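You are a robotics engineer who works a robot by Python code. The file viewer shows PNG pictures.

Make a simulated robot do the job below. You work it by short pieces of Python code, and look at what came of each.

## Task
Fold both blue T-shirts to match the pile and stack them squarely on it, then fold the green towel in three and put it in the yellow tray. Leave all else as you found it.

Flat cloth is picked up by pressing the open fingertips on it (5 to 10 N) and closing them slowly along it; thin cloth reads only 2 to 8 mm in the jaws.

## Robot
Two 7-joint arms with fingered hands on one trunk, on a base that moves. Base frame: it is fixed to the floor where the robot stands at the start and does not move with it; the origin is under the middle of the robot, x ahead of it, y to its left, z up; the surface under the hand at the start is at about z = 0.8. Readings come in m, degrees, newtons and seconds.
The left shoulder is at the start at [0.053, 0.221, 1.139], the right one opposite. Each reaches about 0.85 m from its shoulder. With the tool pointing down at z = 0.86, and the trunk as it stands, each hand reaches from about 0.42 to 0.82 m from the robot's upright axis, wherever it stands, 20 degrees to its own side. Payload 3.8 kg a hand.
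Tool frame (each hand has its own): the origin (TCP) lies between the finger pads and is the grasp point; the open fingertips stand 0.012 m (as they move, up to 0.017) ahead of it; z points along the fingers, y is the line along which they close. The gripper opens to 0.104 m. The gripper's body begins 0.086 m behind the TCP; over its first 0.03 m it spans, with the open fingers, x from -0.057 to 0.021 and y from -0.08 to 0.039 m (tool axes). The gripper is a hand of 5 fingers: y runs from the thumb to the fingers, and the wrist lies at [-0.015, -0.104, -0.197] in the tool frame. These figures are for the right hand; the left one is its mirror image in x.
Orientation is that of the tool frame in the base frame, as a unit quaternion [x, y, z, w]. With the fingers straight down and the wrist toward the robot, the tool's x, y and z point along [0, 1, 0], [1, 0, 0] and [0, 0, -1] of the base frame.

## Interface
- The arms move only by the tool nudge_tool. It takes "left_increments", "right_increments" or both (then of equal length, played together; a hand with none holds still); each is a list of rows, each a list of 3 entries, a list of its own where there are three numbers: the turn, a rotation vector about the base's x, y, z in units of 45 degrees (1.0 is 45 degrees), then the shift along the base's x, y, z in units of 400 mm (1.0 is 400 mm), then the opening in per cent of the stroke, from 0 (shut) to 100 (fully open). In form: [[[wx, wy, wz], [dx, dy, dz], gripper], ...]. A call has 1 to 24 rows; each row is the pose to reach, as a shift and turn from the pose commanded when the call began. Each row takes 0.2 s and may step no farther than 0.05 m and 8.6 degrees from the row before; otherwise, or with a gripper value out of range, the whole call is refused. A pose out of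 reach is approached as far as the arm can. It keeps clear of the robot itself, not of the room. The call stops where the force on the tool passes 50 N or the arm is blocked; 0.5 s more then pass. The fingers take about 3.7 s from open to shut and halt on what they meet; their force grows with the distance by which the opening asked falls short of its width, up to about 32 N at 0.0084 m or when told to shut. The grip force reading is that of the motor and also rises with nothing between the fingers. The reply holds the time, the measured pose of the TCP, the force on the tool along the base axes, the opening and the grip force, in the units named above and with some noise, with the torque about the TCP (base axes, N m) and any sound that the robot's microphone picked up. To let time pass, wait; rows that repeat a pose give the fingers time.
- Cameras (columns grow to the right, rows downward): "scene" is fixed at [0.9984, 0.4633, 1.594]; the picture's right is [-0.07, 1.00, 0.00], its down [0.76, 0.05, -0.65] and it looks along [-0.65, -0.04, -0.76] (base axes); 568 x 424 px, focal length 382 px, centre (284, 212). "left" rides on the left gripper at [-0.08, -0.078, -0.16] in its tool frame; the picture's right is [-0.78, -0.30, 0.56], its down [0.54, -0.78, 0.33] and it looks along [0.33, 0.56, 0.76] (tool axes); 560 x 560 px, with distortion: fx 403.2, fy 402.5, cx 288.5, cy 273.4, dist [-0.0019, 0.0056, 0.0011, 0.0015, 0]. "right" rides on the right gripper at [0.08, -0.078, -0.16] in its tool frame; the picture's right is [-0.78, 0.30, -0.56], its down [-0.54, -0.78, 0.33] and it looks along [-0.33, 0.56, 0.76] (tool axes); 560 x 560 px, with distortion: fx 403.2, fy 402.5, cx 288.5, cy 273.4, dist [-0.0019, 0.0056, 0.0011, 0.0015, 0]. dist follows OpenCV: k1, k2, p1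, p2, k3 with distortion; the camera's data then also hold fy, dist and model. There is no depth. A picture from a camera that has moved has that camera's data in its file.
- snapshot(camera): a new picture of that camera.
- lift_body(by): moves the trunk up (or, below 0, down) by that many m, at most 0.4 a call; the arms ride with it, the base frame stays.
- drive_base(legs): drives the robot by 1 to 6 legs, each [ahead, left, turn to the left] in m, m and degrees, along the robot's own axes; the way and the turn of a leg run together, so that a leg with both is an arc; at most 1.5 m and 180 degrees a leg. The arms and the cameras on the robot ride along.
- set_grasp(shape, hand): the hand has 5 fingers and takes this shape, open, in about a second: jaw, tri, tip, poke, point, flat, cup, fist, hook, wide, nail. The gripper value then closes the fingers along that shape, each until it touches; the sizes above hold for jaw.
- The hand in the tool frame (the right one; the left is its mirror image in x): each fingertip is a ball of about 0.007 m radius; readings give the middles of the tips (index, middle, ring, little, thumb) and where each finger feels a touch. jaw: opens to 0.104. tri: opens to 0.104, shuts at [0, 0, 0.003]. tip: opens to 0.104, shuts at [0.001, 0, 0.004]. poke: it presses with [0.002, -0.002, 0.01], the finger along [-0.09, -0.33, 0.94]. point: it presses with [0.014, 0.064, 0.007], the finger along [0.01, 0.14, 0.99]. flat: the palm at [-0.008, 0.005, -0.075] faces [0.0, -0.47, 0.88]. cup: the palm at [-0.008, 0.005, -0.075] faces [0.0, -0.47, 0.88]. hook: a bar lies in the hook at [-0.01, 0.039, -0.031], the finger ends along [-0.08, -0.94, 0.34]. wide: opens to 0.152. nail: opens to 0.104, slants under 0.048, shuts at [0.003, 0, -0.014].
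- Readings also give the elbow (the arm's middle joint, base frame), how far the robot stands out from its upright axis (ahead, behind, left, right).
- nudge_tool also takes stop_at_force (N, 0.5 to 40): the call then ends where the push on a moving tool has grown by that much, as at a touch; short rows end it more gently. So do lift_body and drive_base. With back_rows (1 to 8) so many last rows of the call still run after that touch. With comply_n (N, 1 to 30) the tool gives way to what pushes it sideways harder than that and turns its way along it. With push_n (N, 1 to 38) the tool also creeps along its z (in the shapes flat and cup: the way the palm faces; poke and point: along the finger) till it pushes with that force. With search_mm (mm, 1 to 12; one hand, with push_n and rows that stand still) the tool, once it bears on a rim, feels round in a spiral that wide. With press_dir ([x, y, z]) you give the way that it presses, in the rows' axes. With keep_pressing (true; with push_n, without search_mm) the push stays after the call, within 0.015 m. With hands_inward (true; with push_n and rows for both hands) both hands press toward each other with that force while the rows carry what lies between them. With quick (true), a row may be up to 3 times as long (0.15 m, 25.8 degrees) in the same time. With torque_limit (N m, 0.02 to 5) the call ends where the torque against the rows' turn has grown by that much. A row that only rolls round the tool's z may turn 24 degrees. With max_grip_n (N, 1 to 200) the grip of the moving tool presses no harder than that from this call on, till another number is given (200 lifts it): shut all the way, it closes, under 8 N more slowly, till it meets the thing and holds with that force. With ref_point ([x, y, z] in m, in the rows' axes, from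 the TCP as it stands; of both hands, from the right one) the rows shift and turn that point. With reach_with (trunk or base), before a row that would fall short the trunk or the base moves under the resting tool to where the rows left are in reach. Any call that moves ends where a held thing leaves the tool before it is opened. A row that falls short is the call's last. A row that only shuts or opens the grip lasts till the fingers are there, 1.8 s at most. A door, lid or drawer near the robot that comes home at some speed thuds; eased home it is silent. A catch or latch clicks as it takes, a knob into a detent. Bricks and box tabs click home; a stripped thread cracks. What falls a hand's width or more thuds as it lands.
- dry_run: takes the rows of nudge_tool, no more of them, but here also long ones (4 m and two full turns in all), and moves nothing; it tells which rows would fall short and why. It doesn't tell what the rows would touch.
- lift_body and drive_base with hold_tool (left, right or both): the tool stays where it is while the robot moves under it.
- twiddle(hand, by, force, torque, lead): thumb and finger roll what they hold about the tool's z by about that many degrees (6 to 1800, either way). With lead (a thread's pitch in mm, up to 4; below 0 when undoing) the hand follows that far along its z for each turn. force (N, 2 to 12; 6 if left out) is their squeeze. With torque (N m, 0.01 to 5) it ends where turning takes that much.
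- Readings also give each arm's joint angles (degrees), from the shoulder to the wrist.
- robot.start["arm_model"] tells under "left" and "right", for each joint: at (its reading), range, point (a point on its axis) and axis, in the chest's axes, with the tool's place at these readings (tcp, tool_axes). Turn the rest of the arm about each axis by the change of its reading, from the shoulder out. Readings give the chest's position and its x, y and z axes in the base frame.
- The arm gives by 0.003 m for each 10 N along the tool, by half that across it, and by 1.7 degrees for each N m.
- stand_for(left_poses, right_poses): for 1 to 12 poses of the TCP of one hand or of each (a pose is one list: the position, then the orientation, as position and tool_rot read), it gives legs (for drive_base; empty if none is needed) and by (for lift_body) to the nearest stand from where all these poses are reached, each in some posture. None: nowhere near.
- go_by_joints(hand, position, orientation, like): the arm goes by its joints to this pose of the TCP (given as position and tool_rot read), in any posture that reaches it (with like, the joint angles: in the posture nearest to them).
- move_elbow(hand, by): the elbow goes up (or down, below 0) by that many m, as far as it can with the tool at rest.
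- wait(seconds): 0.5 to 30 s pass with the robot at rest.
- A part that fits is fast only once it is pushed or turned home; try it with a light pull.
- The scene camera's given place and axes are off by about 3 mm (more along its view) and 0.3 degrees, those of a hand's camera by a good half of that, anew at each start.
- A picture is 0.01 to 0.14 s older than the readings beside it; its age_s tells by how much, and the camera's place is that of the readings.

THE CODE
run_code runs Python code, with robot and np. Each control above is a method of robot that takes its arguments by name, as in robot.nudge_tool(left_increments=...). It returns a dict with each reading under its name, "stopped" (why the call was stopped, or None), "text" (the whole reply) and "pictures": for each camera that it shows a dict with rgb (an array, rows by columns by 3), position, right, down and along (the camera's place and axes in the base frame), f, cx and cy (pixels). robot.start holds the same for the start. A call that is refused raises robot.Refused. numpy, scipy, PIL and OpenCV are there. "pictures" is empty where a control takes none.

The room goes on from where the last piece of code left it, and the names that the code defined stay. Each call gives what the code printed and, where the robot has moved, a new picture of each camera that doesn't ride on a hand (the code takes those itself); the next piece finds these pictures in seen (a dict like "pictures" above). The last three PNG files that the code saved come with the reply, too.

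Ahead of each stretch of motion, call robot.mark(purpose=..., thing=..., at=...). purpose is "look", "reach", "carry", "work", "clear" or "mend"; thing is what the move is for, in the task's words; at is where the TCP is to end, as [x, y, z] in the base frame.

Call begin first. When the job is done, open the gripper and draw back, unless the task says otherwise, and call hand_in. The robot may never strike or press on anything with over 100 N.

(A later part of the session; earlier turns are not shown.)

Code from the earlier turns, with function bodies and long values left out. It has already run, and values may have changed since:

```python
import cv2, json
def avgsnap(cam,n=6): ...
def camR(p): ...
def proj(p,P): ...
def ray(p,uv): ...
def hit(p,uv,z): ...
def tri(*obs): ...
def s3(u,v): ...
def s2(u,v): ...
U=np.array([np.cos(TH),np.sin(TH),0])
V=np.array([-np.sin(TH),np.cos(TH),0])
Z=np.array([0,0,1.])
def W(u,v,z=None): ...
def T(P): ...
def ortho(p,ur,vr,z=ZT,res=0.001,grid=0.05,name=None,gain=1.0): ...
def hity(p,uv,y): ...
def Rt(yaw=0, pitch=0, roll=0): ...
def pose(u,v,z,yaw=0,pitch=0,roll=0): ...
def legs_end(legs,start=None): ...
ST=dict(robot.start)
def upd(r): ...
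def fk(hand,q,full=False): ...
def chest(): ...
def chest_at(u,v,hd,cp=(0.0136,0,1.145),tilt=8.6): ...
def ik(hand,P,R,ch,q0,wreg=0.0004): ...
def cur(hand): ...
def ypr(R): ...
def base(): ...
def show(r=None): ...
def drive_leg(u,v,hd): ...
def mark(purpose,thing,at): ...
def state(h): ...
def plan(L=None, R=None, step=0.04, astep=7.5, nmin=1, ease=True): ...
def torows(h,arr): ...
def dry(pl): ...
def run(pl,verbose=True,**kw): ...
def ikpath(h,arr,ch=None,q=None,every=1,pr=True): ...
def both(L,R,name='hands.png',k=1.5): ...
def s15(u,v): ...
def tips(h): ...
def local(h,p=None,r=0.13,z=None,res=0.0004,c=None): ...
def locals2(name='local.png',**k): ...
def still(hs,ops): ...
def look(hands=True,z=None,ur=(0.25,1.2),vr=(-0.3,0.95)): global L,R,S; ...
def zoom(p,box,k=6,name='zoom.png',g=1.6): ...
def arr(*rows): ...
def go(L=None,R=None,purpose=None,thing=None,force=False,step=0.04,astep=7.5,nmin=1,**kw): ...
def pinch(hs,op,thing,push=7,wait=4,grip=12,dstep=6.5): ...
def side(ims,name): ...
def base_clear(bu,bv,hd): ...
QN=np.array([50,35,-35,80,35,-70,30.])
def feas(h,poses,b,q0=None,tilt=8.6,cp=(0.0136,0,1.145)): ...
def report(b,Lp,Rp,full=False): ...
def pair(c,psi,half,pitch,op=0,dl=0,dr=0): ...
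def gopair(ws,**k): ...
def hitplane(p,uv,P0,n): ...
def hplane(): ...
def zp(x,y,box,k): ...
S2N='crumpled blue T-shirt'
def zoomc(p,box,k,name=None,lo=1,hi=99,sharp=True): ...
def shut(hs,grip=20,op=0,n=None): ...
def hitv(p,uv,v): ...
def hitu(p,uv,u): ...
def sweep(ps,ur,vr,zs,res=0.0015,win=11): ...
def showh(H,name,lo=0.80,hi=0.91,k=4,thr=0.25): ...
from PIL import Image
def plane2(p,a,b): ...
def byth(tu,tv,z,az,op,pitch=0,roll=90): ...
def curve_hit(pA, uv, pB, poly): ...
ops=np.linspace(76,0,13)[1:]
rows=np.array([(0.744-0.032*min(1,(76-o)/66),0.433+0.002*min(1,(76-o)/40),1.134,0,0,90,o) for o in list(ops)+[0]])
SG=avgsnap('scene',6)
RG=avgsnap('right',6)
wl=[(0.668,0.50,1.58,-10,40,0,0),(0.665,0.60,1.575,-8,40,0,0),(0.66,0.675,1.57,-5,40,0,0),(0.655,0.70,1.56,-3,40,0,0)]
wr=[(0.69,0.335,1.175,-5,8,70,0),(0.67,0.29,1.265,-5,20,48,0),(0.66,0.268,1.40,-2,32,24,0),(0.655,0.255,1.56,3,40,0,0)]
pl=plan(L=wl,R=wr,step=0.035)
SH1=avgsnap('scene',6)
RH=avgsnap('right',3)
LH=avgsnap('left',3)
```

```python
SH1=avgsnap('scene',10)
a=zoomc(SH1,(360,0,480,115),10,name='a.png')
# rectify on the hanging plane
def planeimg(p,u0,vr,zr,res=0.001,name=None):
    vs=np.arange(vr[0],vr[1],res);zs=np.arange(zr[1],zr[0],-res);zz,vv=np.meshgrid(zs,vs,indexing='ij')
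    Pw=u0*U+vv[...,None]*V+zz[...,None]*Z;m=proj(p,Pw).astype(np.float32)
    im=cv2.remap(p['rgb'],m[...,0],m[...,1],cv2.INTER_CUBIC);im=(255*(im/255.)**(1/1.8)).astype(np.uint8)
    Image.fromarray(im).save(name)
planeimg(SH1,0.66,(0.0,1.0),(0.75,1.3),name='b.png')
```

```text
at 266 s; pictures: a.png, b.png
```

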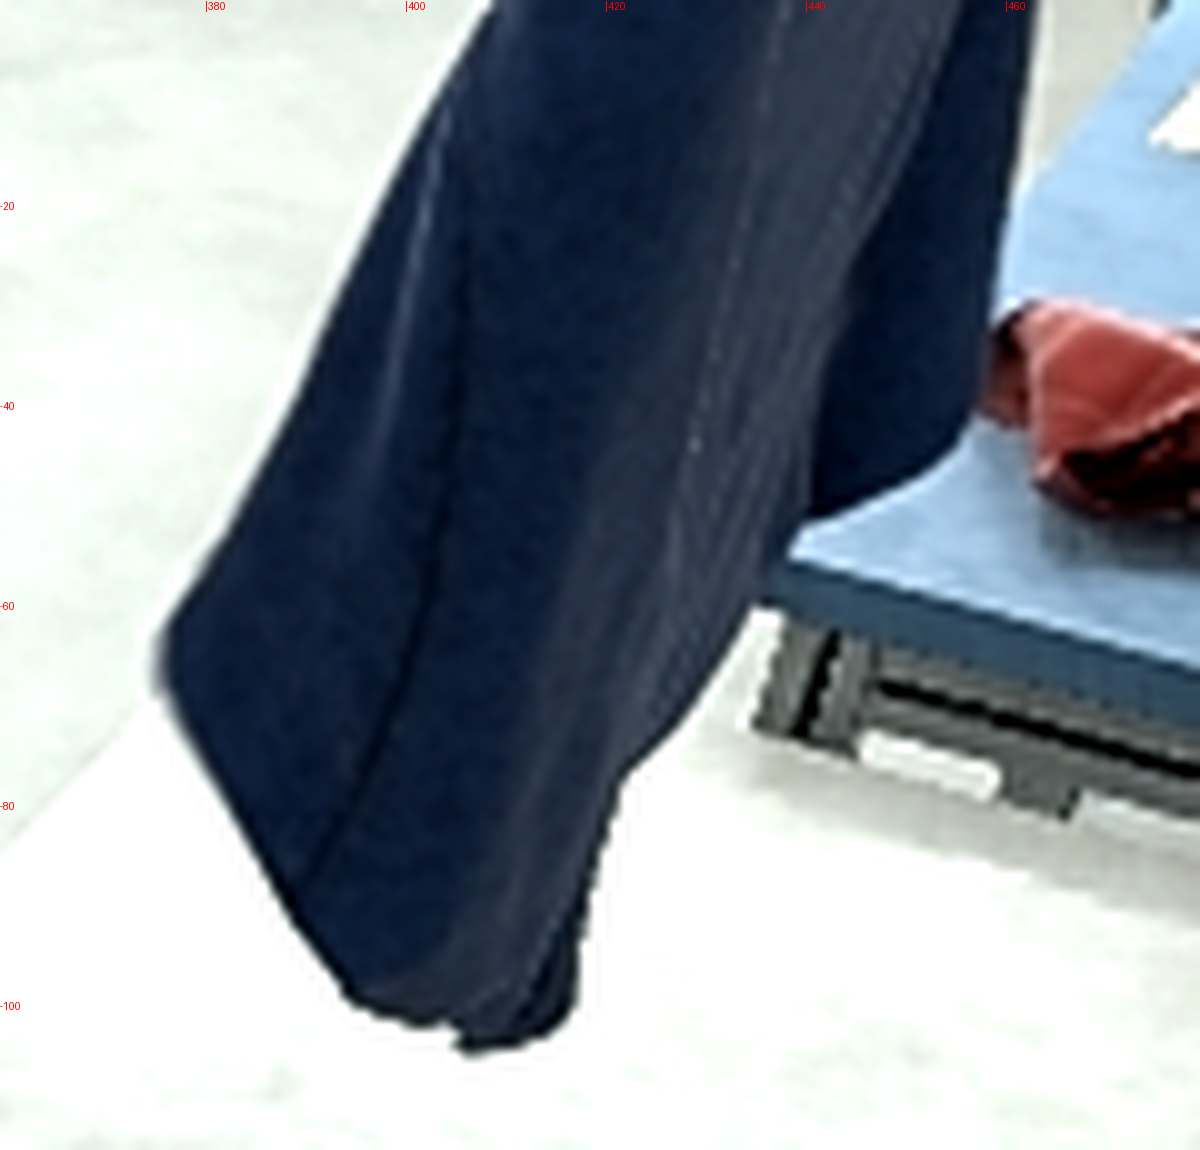

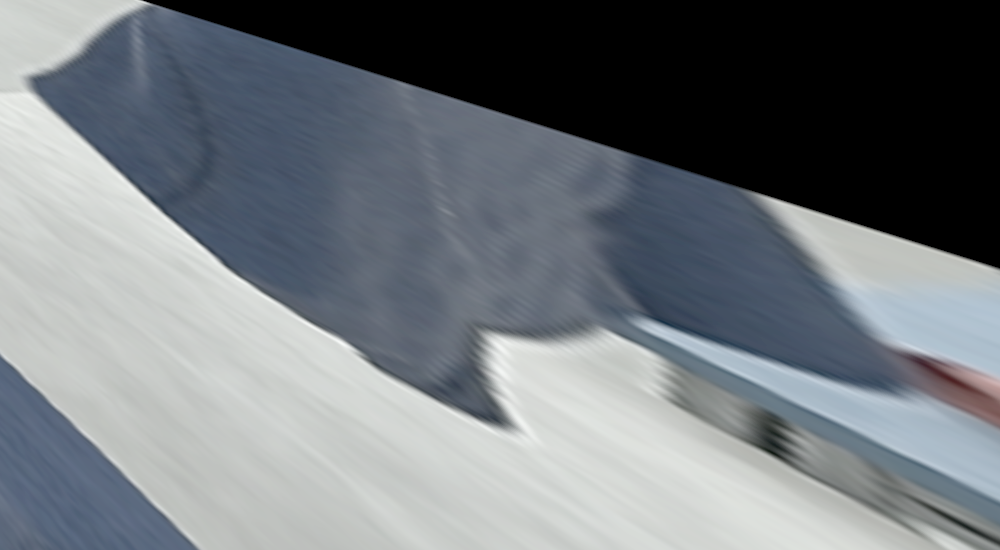

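```python
import itertools,time
print(QN, ST['chest position'], np.round(ST['chest axes'],3))
t0=time.time()
res=[]
for bu,bv,hd in itertools.product((0.08,0.14,0.2),(0.04,0.12),(15,35,55)):
    bc=base_clear(bu,bv,hd)
    if min(bc)<0.01: continue
    o=[]
    for h,(u,v),ys in(('left',(0.465,0.15),(0,30,60)),('right',(0.905,0.21),(30,60,90))):
        for y in ys:
            for p in (10,35):
                e,m,q,el=feas(h,[(u,v,0.835,y,p,0)],(bu,bv,hd))[0]
                o.append('%s%d/%d:%s'%(h[0],y,p,('%d'%m if e<0.003 else '--')))
    print((bu,bv,hd),bc,' '.join(o))
print(time.time()-t0)
```

```text
[ 50.  35. -35.  80.  35. -70.  30.] [-0.3659, 0.2884, 1.3093] [[ 0.623  0.782 -0.017]
 [-0.782  0.623 -0.   ]
 [ 0.011  0.014  1.   ]]
(0.08, 0.04, 15) (np.float64(0.1), np.float64(0.138)) l0/10:10 l0/35:9 l30/10:4 l30/35:10 l60/10:3 l60/35:3 r30/10:-- r30/35:-- r60/10:-- r60/35:-- r90/10:-- r90/35:--
(0.08, 0.04, 35) (np.float64(0.12), np.float64(0.094)) l0/10:24 l0/35:20 l30/10:13 l30/35:22 l60/10:3 l60/35:3 r30/10:16 r30/35:38 r60/10:-- r60/35:2 r90/10:-- r90/35:--
(0.08, 0.04, 55) (np.float64(0.16), np.float64(0.077)) l0/10:20 l0/35:30 l30/10:10 l30/35:18 l60/10:-- l60/35:-- r30/10:48 r30/35:60 r60/10:30 r60/35:38 r90/10:-- r90/35:--
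(0.08, 0.12, 15) (np.float64(0.167), np.float64(0.18)) l0/10:18 l0/35:17 l30/10:3 l30/35:3 l60/10:3 l60/35:-- r30/10:-- r30/35:9 r60/10:-- r60/35:-- r90/10:-- r90/35:--
(0.08, 0.12, 35) (np.float64(0.192), np.float64(0.157)) l0/10:25 l0/35:27 l30/10:8 l30/35:14 l60/10:-- l60/35:-- r30/10:33 r30/35:48 r60/10:-7 r60/35:17 r90/10:-- r90/35:--
(0.08, 0.12, 55) (np.float64(0.235), np.float64(0.155)) l0/10:11 l0/35:23 l30/10:-- l30/35:6 l60/10:-- l60/35:-- r30/10:55 r30/35:58 r60/10:36 r60/35:40 r90/10:-- r90/35:--
(0.14, 0.04, 15) (np.float64(0.068), np.float64(0.12)) l0/10:-- l0/35:3 l30/10:3 l30/35:6 l60/10:3 l60/35:3 r30/10:-- r30/35:26 r60/10:-- r60/35:-- r90/10:-- r90/35:--
(0.14, 0.04, 35) (np.float64(0.097), np.float64(0.094)) l0/10:12 l0/35:11 l30/10:8 l30/35:18 l60/10:3 l60/35:3 r30/10:45 r30/35:52 r60/10:29 r60/35:40 r90/10:-- r90/35:--
(0.14, 0.04, 55) (np.float64(0.143), np.float64(0.077)) l0/10:24 l0/35:20 l30/10:16 l30/35:26 l60/10:-- l60/35:3 r30/10:57 r30/35:48 r60/10:54 r60/35:56 r90/10:25 r90/35:17
(0.14, 0.12, 15) (np.float64(0.142), np.float64(0.12)) l0/10:9 l0/35:10 l30/10:3 l30/35:3 l60/10:3 l60/35:3 r30/10:23 r30/35:40 r60/10:-- r60/35:8 r90/10:-- r90/35:--
(0.14, 0.12, 35) (np.float64(0.175), np.float64(0.097)) l0/10:19 l0/35:18 l30/10:3 l30/35:9 l60/10:-- l60/35:-- r30/10:56 r30/35:57 r60/10:40 r60/35:46 r90/10:-- r90/35:--
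(0.14, 0.12, 55) (np.float64(0.222), np.float64(0.095)) l0/10:19 l0/35:24 l30/10:8 l30/35:14 l60/10:-- l60/35:-- r30/10:50 r30/35:43 r60/10:50 r60/35:50 r90/10:31 r90/35:19
(0.2, 0.04, 15) (np.float64(0.048), np.float64(0.06)) l0/10:-- l0/35:-- l30/10:-- l30/35:3 l60/10:-- l60/35:3 r30/10:28 r30/35:32 r60/10:16 r60/35:31 r90/10:-- r90/35:--
(0.2, 0.04, 35) (np.float64(0.087), np.float64(0.037)) l0/10:-- l0/35:3 l30/10:4 l30/35:15 l60/10:3 l60/35:3 r30/10:54 r30/35:51 r60/10:53 r60/35:58 r90/10:26 r90/35:23
(0.2, 0.04, 55) (np.float64(0.137), np.float64(0.035)) l0/10:12 l0/35:10 l30/10:11 l30/35:19 l60/10:-- l60/35:3 r30/10:42 r30/35:35 r60/10:51 r60/35:48 r90/10:39 r90/35:36
(0.2, 0.12, 15) (np.float64(0.127), np.float64(0.06)) l0/10:-- l0/35:6 l30/10:3 l30/35:3 l60/10:-- l60/35:3 r30/10:41 r30/35:43 r60/10:33 r60/35:39 r90/10:-- r90/35:--
(0.2, 0.12, 35) (np.float64(0.167), np.float64(0.037)) l0/10:9 l0/35:10 l30/10:3 l30/35:5 l60/10:-- l60/35:3 r30/10:50 r30/35:43 r60/10:59 r60/35:58 r90/10:36 r90/35:29
(0.2, 0.12, 55) (np.float64(0.194), np.float64(0.035)) l0/10:16 l0/35:15 l30/10:3 l30/35:19 l60/10:-- l60/35:3 r30/10:36 r30/35:30 r60/10:46 r60/35:43 r90/10:30 r90/35:27
12.554237604141235
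at 266 s; pictures: none, as the robot has not moved
```

```python
def chk(b,hi,Lp,Rp):
    kw=dict(cp=(-0.015,0,1.31),tilt=0) if hi else {}
    print(b,tuple(map(float,base_clear(*b))))
    for h,ps in(('left',Lp),('right',Rp)):
        if ps is None: continue
        for p,x in zip(ps,feas(h,ps,b,q0=np.array(ST[h+'_joint angles'],float),**kw)): print('   ',h[0],np.round(p,2),'e%.0f m%.0f'%(x[0]*1000,x[1]),x[2],x[3])
c,Rc=chest();print(T(c))
chk((0.17,0.43,48),1,[(0.465,0.88,1.56,55,45,0)],[(0.905,0.88,1.50,55,55,0),(0.905,0.88,1.50,45,65,0)])
chk((0.19,0.46,52),1,[(0.465,0.88,1.56,55,45,0)],[(0.905,0.88,1.50,55,55,0),(0.905,0.88,1.50,45,65,0)])
chk((0.17,0.23,50),0,[(0.465,0.68,1.395,55,45,0),(0.465,0.52,1.15,45,40,0)],[(0.905,0.68,1.335,55,55,0),(0.905,0.55,1.11,60,45,0)])
chk((0.14,0.07,50),0,[(0.465,0.37,1.15,45,40,0),(0.465,0.25,1.0,35,35,0),(0.465,0.15,0.835,25,30,0)],[(0.905,0.40,1.11,60,45,0),(0.905,0.30,0.97,60,40,0),(0.905,0.205,0.835,62,35,0)])
```

```text
[0.07565095 0.45971111 1.3093    ]
(0.17, 0.43, 48) (0.204, 0.063)
    l [ 0.46  0.88  1.56 55.   45.    0.  ] e0 m14 [ 103   20  -47   97   24 -101   47] [0.14 0.85 1.39]
    r [ 0.9   0.88  1.5  55.   55.    0.  ] e4 m-9 [106  10 -44  11  68 -23 -22] [0.56 0.48 1.41]
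    r [ 0.9   0.88  1.5  45.   65.    0.  ] e19 m-15 [106   5 -55   5  42  -8  12] [0.54 0.51 1.41]
(0.19, 0.46, 52) (0.18, 0.044)
    l [ 0.46  0.88  1.56 55.   45.    0.  ] e0 m12 [ 106   19  -50  100   29 -103   52] [0.14 0.87 1.41]
    r [ 0.9   0.88  1.5  55.   55.    0.  ] e0 m34 [ 94  34 -50  54  47 -35  14] [0.65 0.45 1.35]
    r [ 0.9   0.88  1.5  45.   65.    0.  ] e0 m44 [ 83  32 -40  64  10 -34  39] [0.65 0.46 1.3 ]
(0.17, 0.23, 50) (0.312, 0.063)
    l [ 0.46  0.68  1.4  55.   45.    0.  ] e0 m10 [ 110   16  -44   99   22 -105   45] [0.16 0.66 1.22]
    l [ 0.46  0.52  1.15 45.   40.    0.  ] e0 m3 [ 110   21  -77  136   32 -112   91] [0.15 0.67 1.2 ]
    r [ 0.9   0.68  1.34 55.   55.    0.  ] e0 m25 [105  27 -48  45  49 -33   9] [0.63 0.26 1.19]
    r [ 0.9   0.55  1.11 60.   45.    0.  ] e0 m58 [ 76  64 -54  86  62 -24  17] [0.66 0.08 1.1 ]
(0.14, 0.07, 50) (0.16, 0.093)
    l [ 0.46  0.37  1.15 45.   40.    0.  ] e0 m3 [  99   16  -72  130   21 -112   80] [0.15 0.51 1.15]
    l [ 0.46  0.25  1.   35.   35.    0.  ] e0 m3 [  97    2  -97  132   16 -112  103] [0.21 0.46 1.13]
    l [ 0.46  0.15  0.84 25.   30.    0.  ] e0 m10 [  83  -13 -119  116    3 -104  113] [0.25 0.4  1.05]
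    r [ 0.9   0.4   1.11 60.   45.    0.  ] e0 m56 [ 71  55 -41  76  69 -28  -1] [ 0.63 -0.05  1.08]
    r [ 0.9   0.3   0.97 60.   40.    0.  ] e0 m60 [ 44  71 -36  84  94 -14 -20] [ 0.6  -0.14  1.06]
    r [ 0.9   0.2   0.84 62.   35.    0.  ] e0 m50 [ 11  56   1  76 114 -27 -63] [ 0.55 -0.16  0.98]
at 266 s; pictures: none, as the robot has not moved
```

```python
mark('carry',S2N,(0.905,0.88,1.50))
r=upd(robot.drive_base(legs=[drive_leg(0.19,0.45,52)]));show(r)
l0=np.array(state('left'));r0=np.array(state('right'));print(l0.round(3),r0.round(3))
def hempair(c,psi,half,dz,yl,pl_,yr,pr):
    e=np.array([np.cos(np.radians(psi)),np.sin(np.radians(psi))]);l=np.array(c[:2])+half*e;r=np.array(c[:2])-half*e
    return (l[0],l[1],c[2]+dz/2,yl,pl_,0,0),(r[0],r[1],c[2]-dz/2,yr,pr,0,0)
ws=[hempair((0.57,0.90,1.555),166,0.221,0.03,57,48,60,48),hempair((0.685,0.88,1.545),180,0.219,0.055,57,55,57,55)]
pl=plan(L=[w[0] for w in ws],R=[w[1] for w in ws],step=0.03);print(dry(pl),len(pl['left']))
print(np.linalg.norm(pl['left'][:,:3]-pl['right'][:,:3],axis=1).round(3))
ikpath('right',pl['right'],every=3);ikpath('left',pl['left'],every=3);
```

```text
stopped: None []
t 270.3 base [ 0.19  0.45 52.5 ] trunk [-0.38, 0.076] out [0.6, 0.38, 0.51, 0.43]
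left [0.236 1.056 1.561] [58.8 40.1  0.1] F [ 1.1 -0.9 -0.5] gap 0.0 gf 23.5 q [ 92  48 -24  98  43 -94  23] el [-0.01  0.89  1.34]
right [0.629 0.848 1.56 ] [64.9 40.2 -0.4] F [-1.4  0.1 -0.7] gap 0.0002 gf 24.3 q [106  30 -50  84  50 -77  33] el [0.63 0.45 1.4 ]
[ 0.236  1.056  1.561 58.8   40.1    0.1    0.   ] [ 0.629  0.848  1.56  64.9   40.2   -0.4    0.   ]
[('every row is in reach', '')] 11
[0.444 0.443 0.443 0.443 0.443 0.443 0.443 0.442 0.441 0.441 0.441]
right [ 0.64  0.85  1.56 64.4  40.87 -0.35] err 0.000 0.0 [105  31 -50  84  50 -75  32] [0.63 0.45 1.39]
right [ 0.73  0.85  1.55 61.6  45.12 -0.07] err 0.000 0.0 [101  36 -49  79  48 -64  27] [0.64 0.43 1.37]
right [ 0.81  0.85  1.54 59.22 49.59  0.  ] err 0.000 0.0 [ 98  37 -48  69  48 -52  20] [0.65 0.42 1.36]
right [ 0.89  0.87  1.52 57.28 54.21  0.  ] err 0.000 0.0 [ 99  30 -48  48  52 -36   6] [0.63 0.45 1.36]
left [ 0.25  1.05  1.56 58.55 40.79  0.09] err 0.000 0.0 [ 93  47 -25 100  42 -95  25] [-0.01  0.89  1.34]
left [ 0.31  0.99  1.57 57.3  45.09  0.02] err 0.000 0.0 [ 95  39 -30 106  36 -97  34] [0.03 0.89 1.35]
left [ 0.38  0.94  1.57 57.   49.59  0.  ] err 0.000 0.0 [ 98  30 -38 108  26 -99  42] [0.08 0.88 1.36]
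left [ 0.45  0.89  1.57 57.   54.22  0.  ] err 0.000 0.0 [101  19 -47 104  16 -99  48] [0.13 0.86 1.38]
at 270 s; pictures: scene
```

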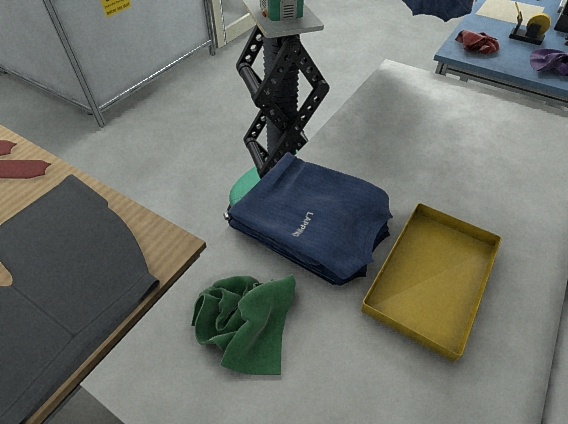

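```python
mark('carry',S2N,ws[-1][1][:3])
r=run(pl)
time.sleep(1.0)
S0=avgsnap('scene',6)
zoomc(S0,(380,0,568,110),7,name='a.png')
for uv in [(460,20),(480,25),(500,20)]: print(uv,T(hitv(S0,uv,0.88)).round(3))
```

```text
stopped: None []
t 273.7 base [ 0.19  0.45 52.5 ] trunk [-0.38, 0.076] out [0.79, 0.38, 0.36, 0.41]
left [0.467 0.88  1.571] [57.  55.  -0.1] F [ 0.3 -0.4 -0.8] gap 0.0 gf 24.1 q [101  17 -48 103  14 -98  49] el [0.14 0.86 1.38]
right [0.904 0.88  1.517] [56.8 55.2  0. ] F [-1.1 -0.3 -0.4] gap 0.0002 gf 24.0 q [ 99  28 -46  43  53 -34   2] el [0.63 0.46 1.37]
(460, 20) [ 1.085 -0.145  0.998]
(480, 25) [ 1.119 -0.207  0.997]
(500, 20) [ 1.146 -0.256  1.027]
at 275 s; pictures: scene, a.png
```

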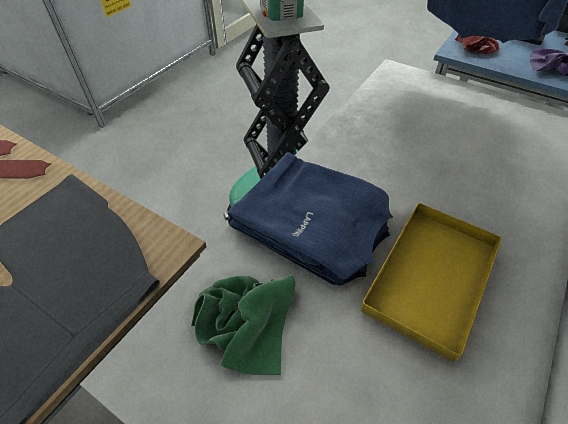

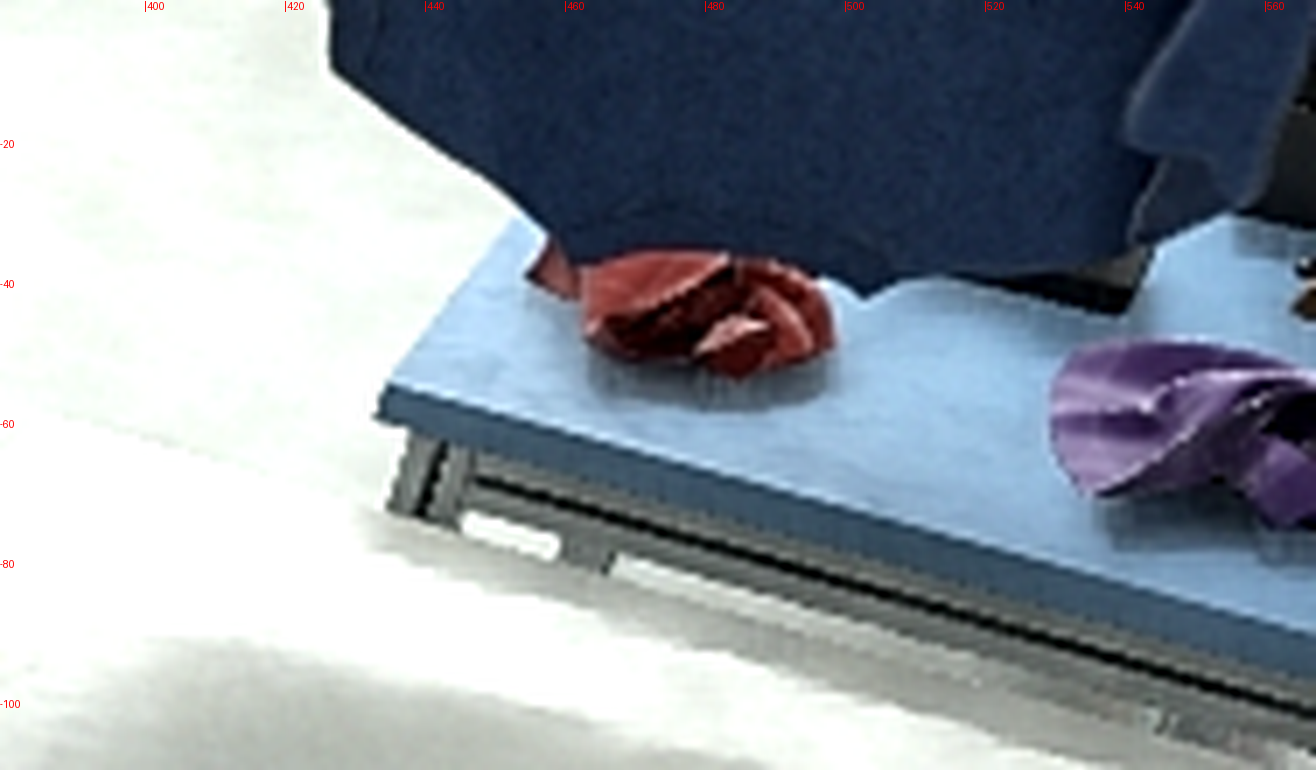

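```python
for uv in [(460,37),(503,42),(481,35),(427,9),(557,29)]: print(uv,np.round(hitv(S0,uv,0.88),3))
mark('carry',S2N,(0.905,0.88,1.35))
r=upd(robot.lift_body(by=-0.165));show(r)
S1=avgsnap('scene',8)
zoomc(S1,(380,0,568,120),7,name='a.png')
print(T(chest()[0]))
```

```text
(460, 37) [0.671 0.88  0.942]
(503, 42) [0.815 0.88  0.961]
(481, 35) [0.738 0.88  0.966]
(427, 9) [0.526 0.88  1.009]
(557, 29) [0.95  0.88  1.038]
stopped: None []
t 277.7 base [ 0.19  0.45 52.5 ] trunk [-0.215, 0.241] out [0.79, 0.38, 0.33, 0.4]
left [0.466 0.879 1.408] [57.5 55.  -0.3] F [ 0.5 -0.9 -0.9] gap 0.0 gf 24.2 q [  98    0  -31  106   -6 -107   30] el [0.24 0.85 1.16]
right [0.903 0.879 1.355] [56.9 55.   0. ] F [-1.  -0.4 -0.3] gap 0.0002 gf 24.3 q [ 95  26 -21  59  36 -48   0] el [0.66 0.5  1.15]
[0.20001253 0.46245453 1.142     ]
at 278 s; pictures: scene, a.png
```

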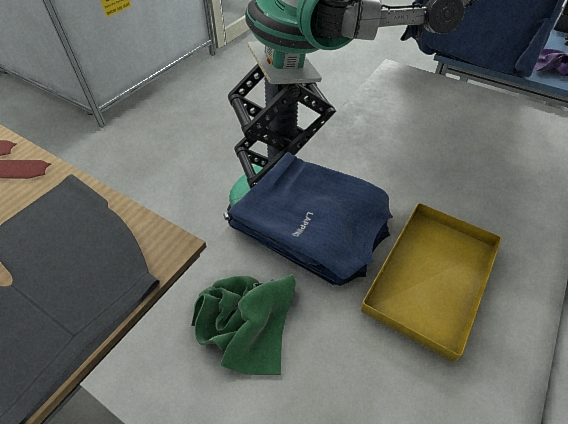

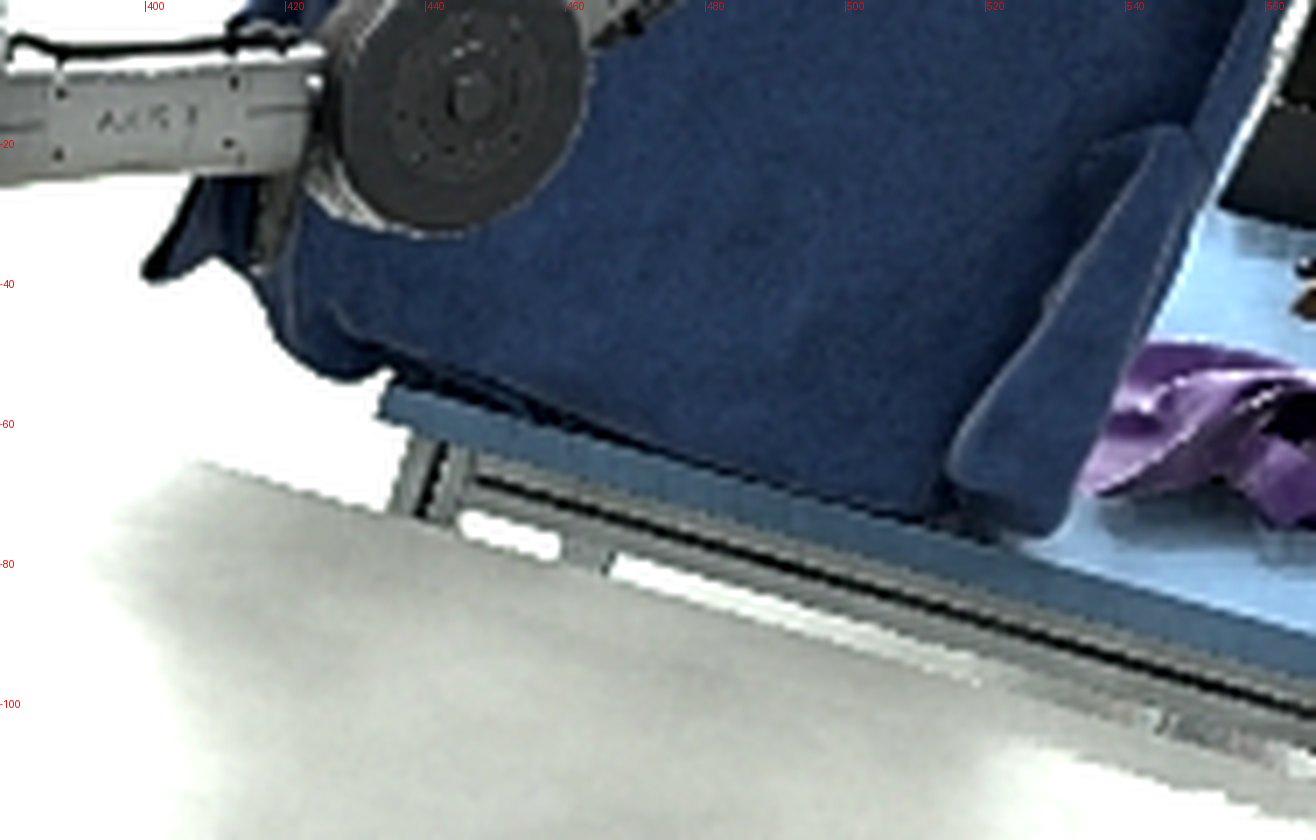

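```python
for v in (0.86,0.88,0.92,1.0):
    print(v,[np.round(hitv(S1,uv,v),3) for uv in [(434.5,54),(520,76)]])
print('table edge',[np.round(T(hit(S1,uv,0.80)),3) for uv in [(386,59),(430,71),(520,98),(565,112)]] )
for u in (0.62,0.66,0.71,0.78,0.86): print(u,proj(S1,W(u,0.88,0.955)).round(1))
for uv in [(296,238),(313,211),(371,262),(390,217)]: print(uv,T(hit(S1,uv,0.87)).round(3))
im=S1['rgb'][0:120,380:568].astype(float)
Image.fromarray(np.clip(im*1.25,0,255).astype(np.uint8)).resize((188*7,120*7),Image.LANCZOS).save('a.png')
L=avgsnap('left',2);R=avgsnap('right',2);both(L,R)
```

```text
0.86 [array([0.605, 0.86 , 0.867]), array([0.915, 0.86 , 0.872])]
0.88 [array([0.601, 0.88 , 0.857]), array([0.916, 0.88 , 0.862])]
0.92 [array([0.594, 0.92 , 0.838]), array([0.916, 0.92 , 0.843])]
1.0 [array([0.579, 1.   , 0.8  ]), array([0.918, 1.   , 0.805])]
table edge [array([0.423, 0.849, 0.8  ]), array([0.609, 0.855, 0.8  ]), array([0.949, 0.849, 0.8  ]), array([1.1  , 0.843, 0.8  ])]
0.62 [447.4  30. ]
0.66 [458.2  32.6]
0.71 [472.   36.1]
0.78 [492.  41.]
0.86 [515.6  46.9]
(296, 238) [ 0.621 -0.184  0.87 ]
(313, 211) [ 0.612 -0.09   0.87 ]
(371, 262) [ 0.797 -0.15   0.87 ]
(390, 217) [ 0.781 -0.004  0.87 ]
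at 279 s; pictures: a.png, hands.png
```

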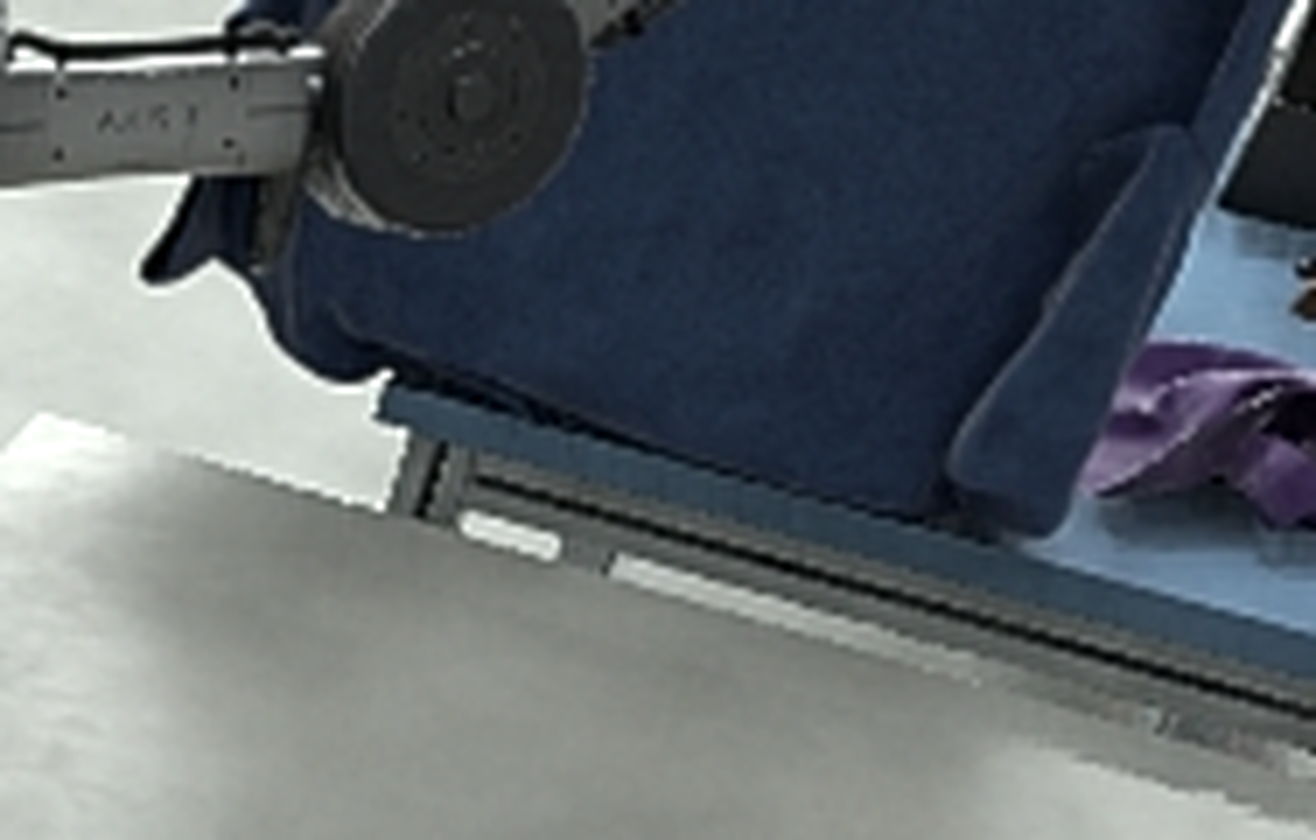

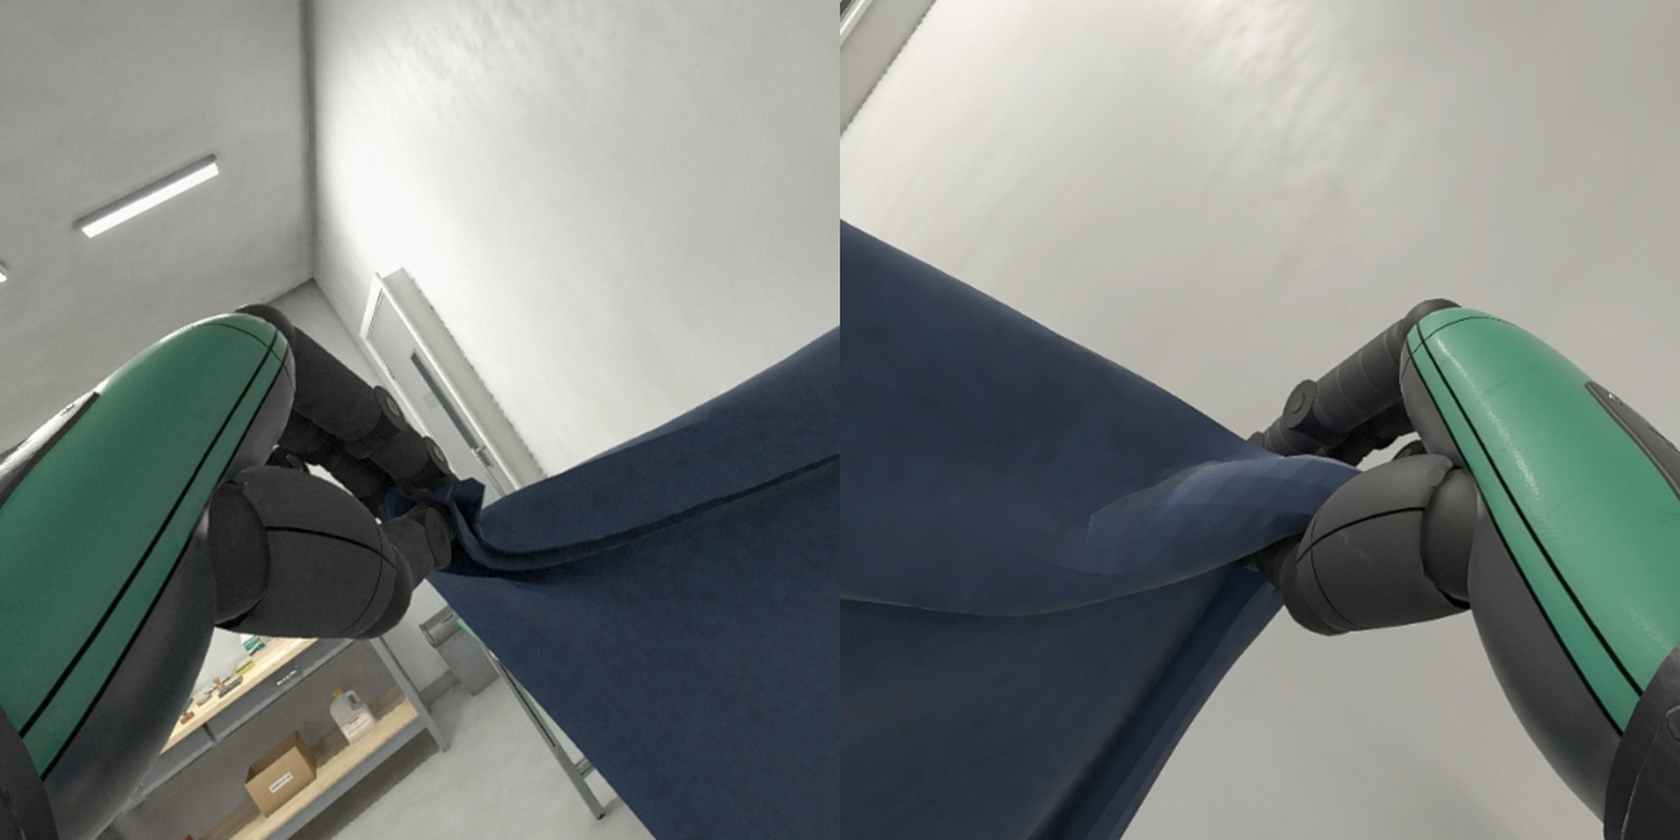

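```python
def planeimg(p,v0,ur,zr,res=0.0006):
    us=np.arange(ur[0],ur[1],res);zs=np.arange(zr[1],zr[0],-res);zz,uu=np.meshgrid(zs,us,indexing='ij')
    Pw=uu[...,None]*U+v0*V+zz[...,None]*Z;m=proj(p,Pw).astype(np.float32)
    im=cv2.remap(p['rgb'],m[...,0],m[...,1],cv2.INTER_CUBIC)
    return Image.fromarray(np.clip((im.astype(float)-10)*3,0,255).astype(np.uint8))
a=planeimg(S0,0.88,(0.55,0.95),(0.9,1.1))
b=ortho(S1,(0.62,0.82),(-0.27,0.13),z=0.868,res=0.0006,grid=0);b=Image.fromarray(np.clip((np.array(b).astype(float)-10)*2.4,0,255).astype(np.uint8)).rotate(180)
side([a,b],'a.png')
p0=robot.start['pictures']['scene']
Image.fromarray(p0['rgb']).resize((1420,1060),Image.LANCZOS).save('b.png')
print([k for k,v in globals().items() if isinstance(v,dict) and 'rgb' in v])
```

```text
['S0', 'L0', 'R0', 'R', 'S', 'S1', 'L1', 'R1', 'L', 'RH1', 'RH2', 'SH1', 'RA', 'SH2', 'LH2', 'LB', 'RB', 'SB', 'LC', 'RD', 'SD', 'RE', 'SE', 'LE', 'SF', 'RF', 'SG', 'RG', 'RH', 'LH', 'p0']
at 279 s; pictures: a.png, b.png
```

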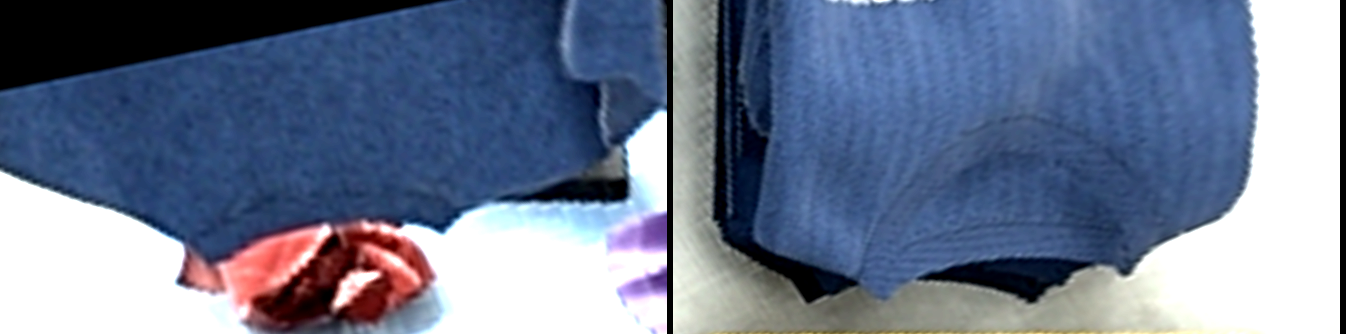

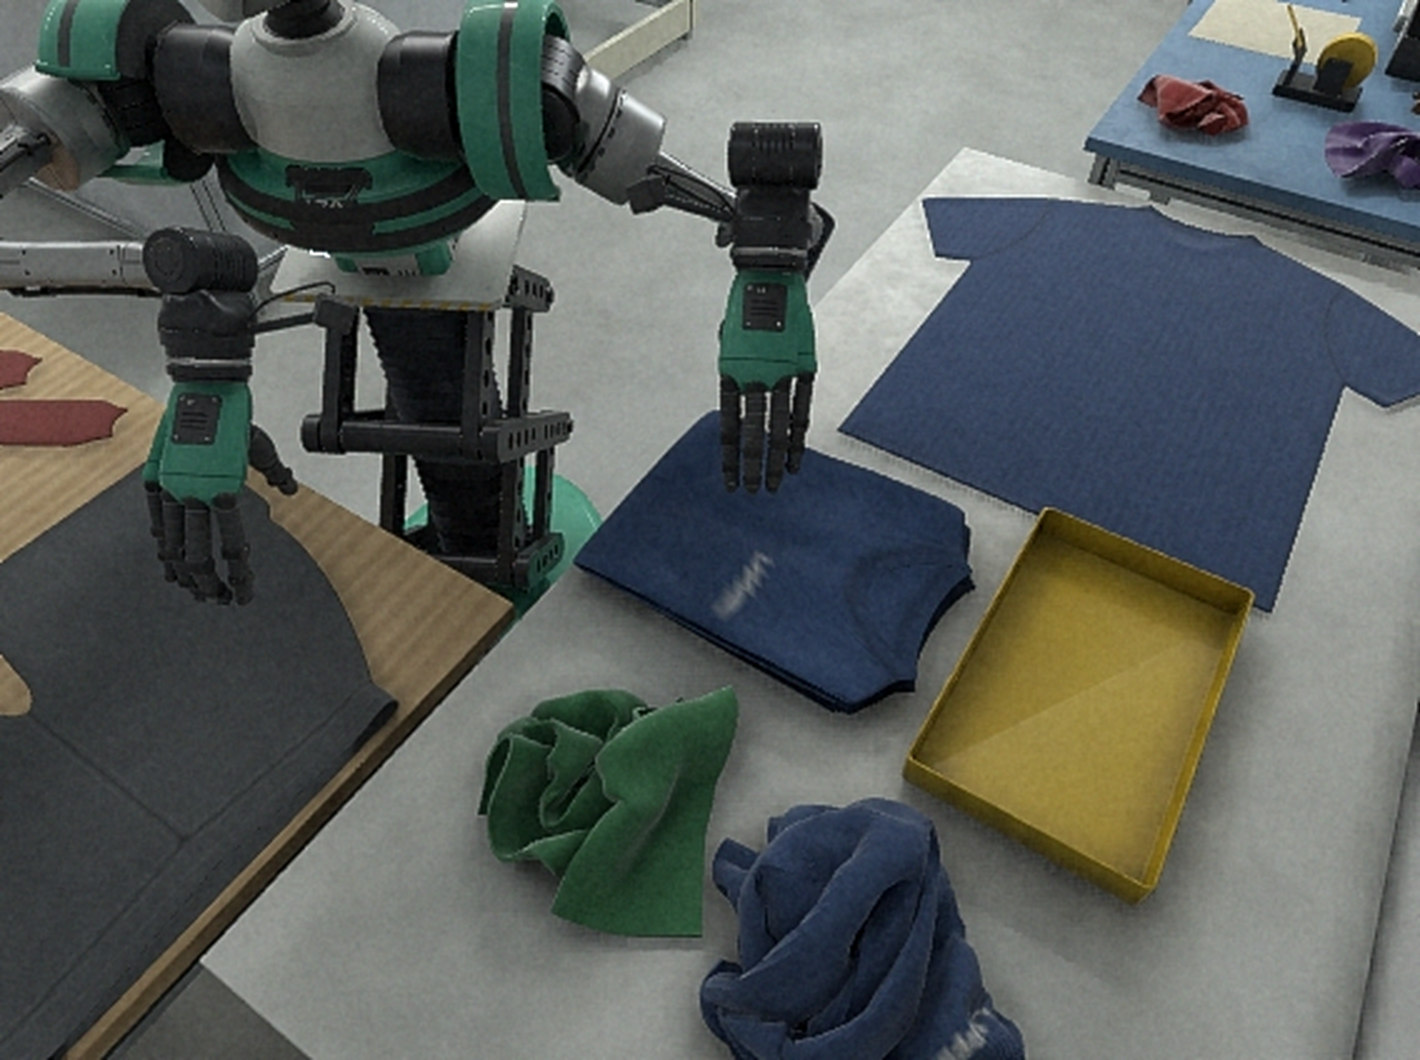

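```python
chk((0.19,0.45,52.5),0,[(0.47,0.87,1.53,55,62,0),(0.52,0.55,1.50,30,62,0),(0.53,0.50,1.50,20,62,0)],[(0.90,0.87,1.45,57,60,0),(0.95,0.55,1.40,55,55,0),(0.955,0.50,1.40,55,55,0)])
for b in [(0.19,0.06,52.5),(0.17,0.05,45)]:
  chk(b,0,[(0.53,0.11,1.46,15,60,0),(0.53,0.30,1.3,30,50,0),(0.53,0.48,1.16,45,35,0)],[(0.955,0.11,1.36,55,50,0),(0.955,0.26,1.24,60,40,0),(0.955,0.40,1.12,65,25,0)])
for b in [(0.2,0.36,52.5),(0.2,0.42,45)]:
  chk(b,0,[(0.53,0.48,1.16,45,35,0),(0.53,0.48,1.16,30,45,0),(0.53,0.65,0.99,55,15,0),(0.53,0.79,0.835,65,0,0)],[(0.955,0.40,1.12,65,25,0),(0.955,0.55,0.97,70,10,0),(0.955,0.685,0.835,70,0,0),(0.955,0.80,0.835,60,15,0)])
```

```text
(0.19, 0.45, 52.5) (0.187, 0.044)
    l [ 0.47  0.87  1.53 55.   62.    0.  ] e0 m19 [114  -4 -27  88  -3 -96  26] [0.24 0.82 1.24]
    l [ 0.52  0.55  1.5  30.   62.    0.  ] e0 m3 [ 134  -20  -39   89   19 -105   54] [0.26 0.72 1.31]
    l [ 0.53  0.5   1.5  20.   62.    0.  ] e0 m3 [137 -20 -40  88  26 -97  59] [0.26 0.71 1.32]
    r [ 0.9   0.87  1.45 57.   60.    0.  ] e0 m24 [110  21 -21  44  38 -45  -6] [0.64 0.51 1.22]
    r [ 0.95  0.55  1.4  55.   55.    0.  ] e0 m39 [ 87  52   9  76  57 -76 -17] [0.69 0.36 1.13]
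    r [ 0.96  0.5   1.4  55.   55.    0.  ] e0 m36 [ 87  56  13  74  61 -79 -21] [0.69 0.34 1.14]
(0.19, 0.06, 52.5) (0.151, 0.044)
    l [ 0.53  0.11  1.46 15.   60.    0.  ] e0 m3 [128 -20 -40  97  25 -97  59] [0.28 0.34 1.29]
    l [ 0.53  0.3   1.3  30.   50.    0.  ] e0 m12 [ 103    4  -53  122   22 -103   62] [0.22 0.47 1.18]
    l [ 0.53  0.48  1.16 45.   35.    0.  ] e0 m20 [ 87  23 -57 118  21 -95  60] [0.14 0.51 1.1 ]
    r [ 0.96  0.11  1.36 55.   50.    0.  ] e0 m32 [ 80  55  17  78  60 -83 -21] [ 0.69 -0.05  1.12]
    r [ 0.96  0.26  1.24 60.   40.    0.  ] e0 m39 [ 69  44  10  80  55 -76 -18] [ 0.68 -0.    1.06]
    r [ 0.96  0.4   1.12 65.   25.    0.  ] e0 m37 [ 78  31  -5  57  45 -70 -24] [0.66 0.07 1.08]
(0.17, 0.05, 45) (0.123, 0.063)
    l [ 0.53  0.11  1.46 15.   60.    0.  ] e0 m3 [ 122  -20  -39   97   17 -101   52] [0.3  0.33 1.27]
    l [ 0.53  0.3   1.3  30.   50.    0.  ] e0 m8 [  96    5  -49  122   15 -107   54] [0.26 0.45 1.15]
    l [ 0.53  0.48  1.16 45.   35.    0.  ] e0 m16 [ 79  25 -48 119  15 -99  54] [0.16 0.5  1.06]
    r [ 0.96  0.11  1.36 55.   50.    0.  ] e0 m41 [ 88  49   2  68  63 -74 -23] [ 0.66 -0.09  1.14]
    r [ 0.96  0.26  1.24 60.   40.    0.  ] e0 m46 [ 81  38  -6  66  58 -67 -21] [ 0.65 -0.03  1.1 ]
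    r [ 0.96  0.4   1.12 65.   25.    0.  ] e0 m2 [ 98  19 -16  22  51 -58 -36] [0.62 0.07 1.17]
(0.2, 0.36, 52.5) (0.24, 0.034)
    l [ 0.53  0.48  1.16 45.   35.    0.  ] e0 m3 [ 136  -12  -79  113   60 -112  112] [0.26 0.65 1.31]
    l [ 0.53  0.48  1.16 30.   45.    0.  ] e0 m13 [ 136   -4  -83  127   46 -102  112] [0.23 0.68 1.32]
    l [ 0.53  0.65  0.99 55.   15.    0.  ] e0 m21 [ 117    9 -100  117   54  -94  112] [0.21 0.77 1.23]
    l [ 0.53  0.79  0.84 65.    0.    0.  ] e0 m37 [ 101   18 -110   96   52  -74  102] [0.18 0.8  1.14]
    r [ 0.96  0.4   1.12 65.   25.    0.  ] e0 m14 [  51   45   38   84   57 -101  -35] [0.67 0.25 1.01]
    r [ 0.96  0.55  0.97 70.   10.    0.  ] e0 m27 [ 52  34  18  72  44 -88 -37] [0.65 0.31 0.99]
    r [ 0.96  0.68  0.84 70.    0.    0.  ] e0 m-2 [ 78  21   3  18  30 -60 -46] [0.65 0.41 1.07]
    r [ 0.96  0.8   0.84 60.   15.    0.  ] e18 m-9 [ 79  13  -1  11  33 -33 -37] [0.63 0.45 1.07]
(0.2, 0.42, 45) (0.18, 0.033)
    l [ 0.53  0.48  1.16 45.   35.    0.  ] e0 m3 [ 148  -17  -80  107   73 -112  120] [0.28 0.65 1.35]
    l [ 0.53  0.48  1.16 30.   45.    0.  ] e0 m11 [ 149  -11  -83  122   60 -104  121] [0.27 0.68 1.36]
    l [ 0.53  0.65  0.99 55.   15.    0.  ] e0 m19 [ 128    5 -104  121   66  -96  126] [0.27 0.79 1.27]
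    l [ 0.53  0.79  0.84 65.    0.    0.  ] e0 m26 [ 112   19 -121  108   58  -75  119] [0.23 0.86 1.19]
    r [ 0.96  0.4   1.12 65.   25.    0.  ] e0 m17 [ 53  47  31  79  64 -98 -37] [0.66 0.25 1.02]
    r [ 0.96  0.55  0.97 70.   10.    0.  ] e0 m28 [ 54  34  11  71  51 -87 -39] [0.65 0.32 0.99]
    r [ 0.96  0.68  0.84 70.    0.    0.  ] e0 m6 [ 74  19  -4  26  37 -64 -46] [0.65 0.42 1.05]
    r [ 0.96  0.8   0.84 60.   15.    0.  ] e8 m-9 [ 79   9  -7  11  41 -35 -41] [0.63 0.47 1.07]
at 279 s; pictures: none, as the robot has not moved
```

```python
wl=[(0.467,0.875,1.50,56,60,0,0),(0.475,0.80,1.54,50,62,0,0),(0.505,0.70,1.525,38,62,0,0)]
wr=[(0.901,0.875,1.435,57,58,0,0),(0.905,0.80,1.455,57,58,0,0),(0.932,0.70,1.425,55,56,0,0)]
r=go(L=wl,R=wr,purpose='mend',thing=S2N,step=0.03)
mark('carry',S2N,(0.925,0.26,1.425))
r=upd(robot.drive_base(legs=[drive_leg(0.185,0.01,52.5)]));show(r)
time.sleep(1.0)
S2=avgsnap('scene',6)
a=zoom(S2,(420,0,568,100),k=5,name='/tmp/a.png',g=1.2);b=zoom(p0,(420,0,568,100),k=5,name='/tmp/b.png',g=1.2);side([a,b],'z.png')
zoomc(S2,(280,0,568,220),4,name='a.png')
```

```text
stopped: None []
t 282.5 base [ 0.19  0.45 52.5 ] trunk [-0.215, 0.241] out [0.67, 0.38, 0.33, 0.5]
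left [0.505 0.701 1.524] [37.4 61.9  0.5] F [ 0.3 -0.1 -0.6] gap 0.0 gf 23.9 q [141   8 -54  91  39 -92  60] el [0.16 0.8  1.34]
right [0.932 0.701 1.423] [55.1 56.2  0. ] F [-1.1 -0.3 -0.1] gap 0.0002 gf 23.7 q [ 97  42 -11  70  48 -63  -7] el [0.69 0.42 1.16]
stopped: None []
t 286.3 base [ 0.193  0.006 52.6  ] trunk [-0.215, 0.241] out [0.67, 0.36, 0.35, 0.5]
left [0.508 0.26  1.524] [37.8 62.   0.8] F [ 0.1 -0.4 -0.8] gap 0.0 gf 24.4 q [141   8 -54  91  39 -92  60] el [0.17 0.36 1.34]
right [0.935 0.264 1.423] [55.8 56.  -0. ] F [-1.  -0.3 -0.3] gap 0.0002 gf 24.1 q [ 97  42 -11  70  48 -63  -7] el [ 0.69 -0.02  1.16]
at 288 s; pictures: scene, b.png, z.png, a.png
```

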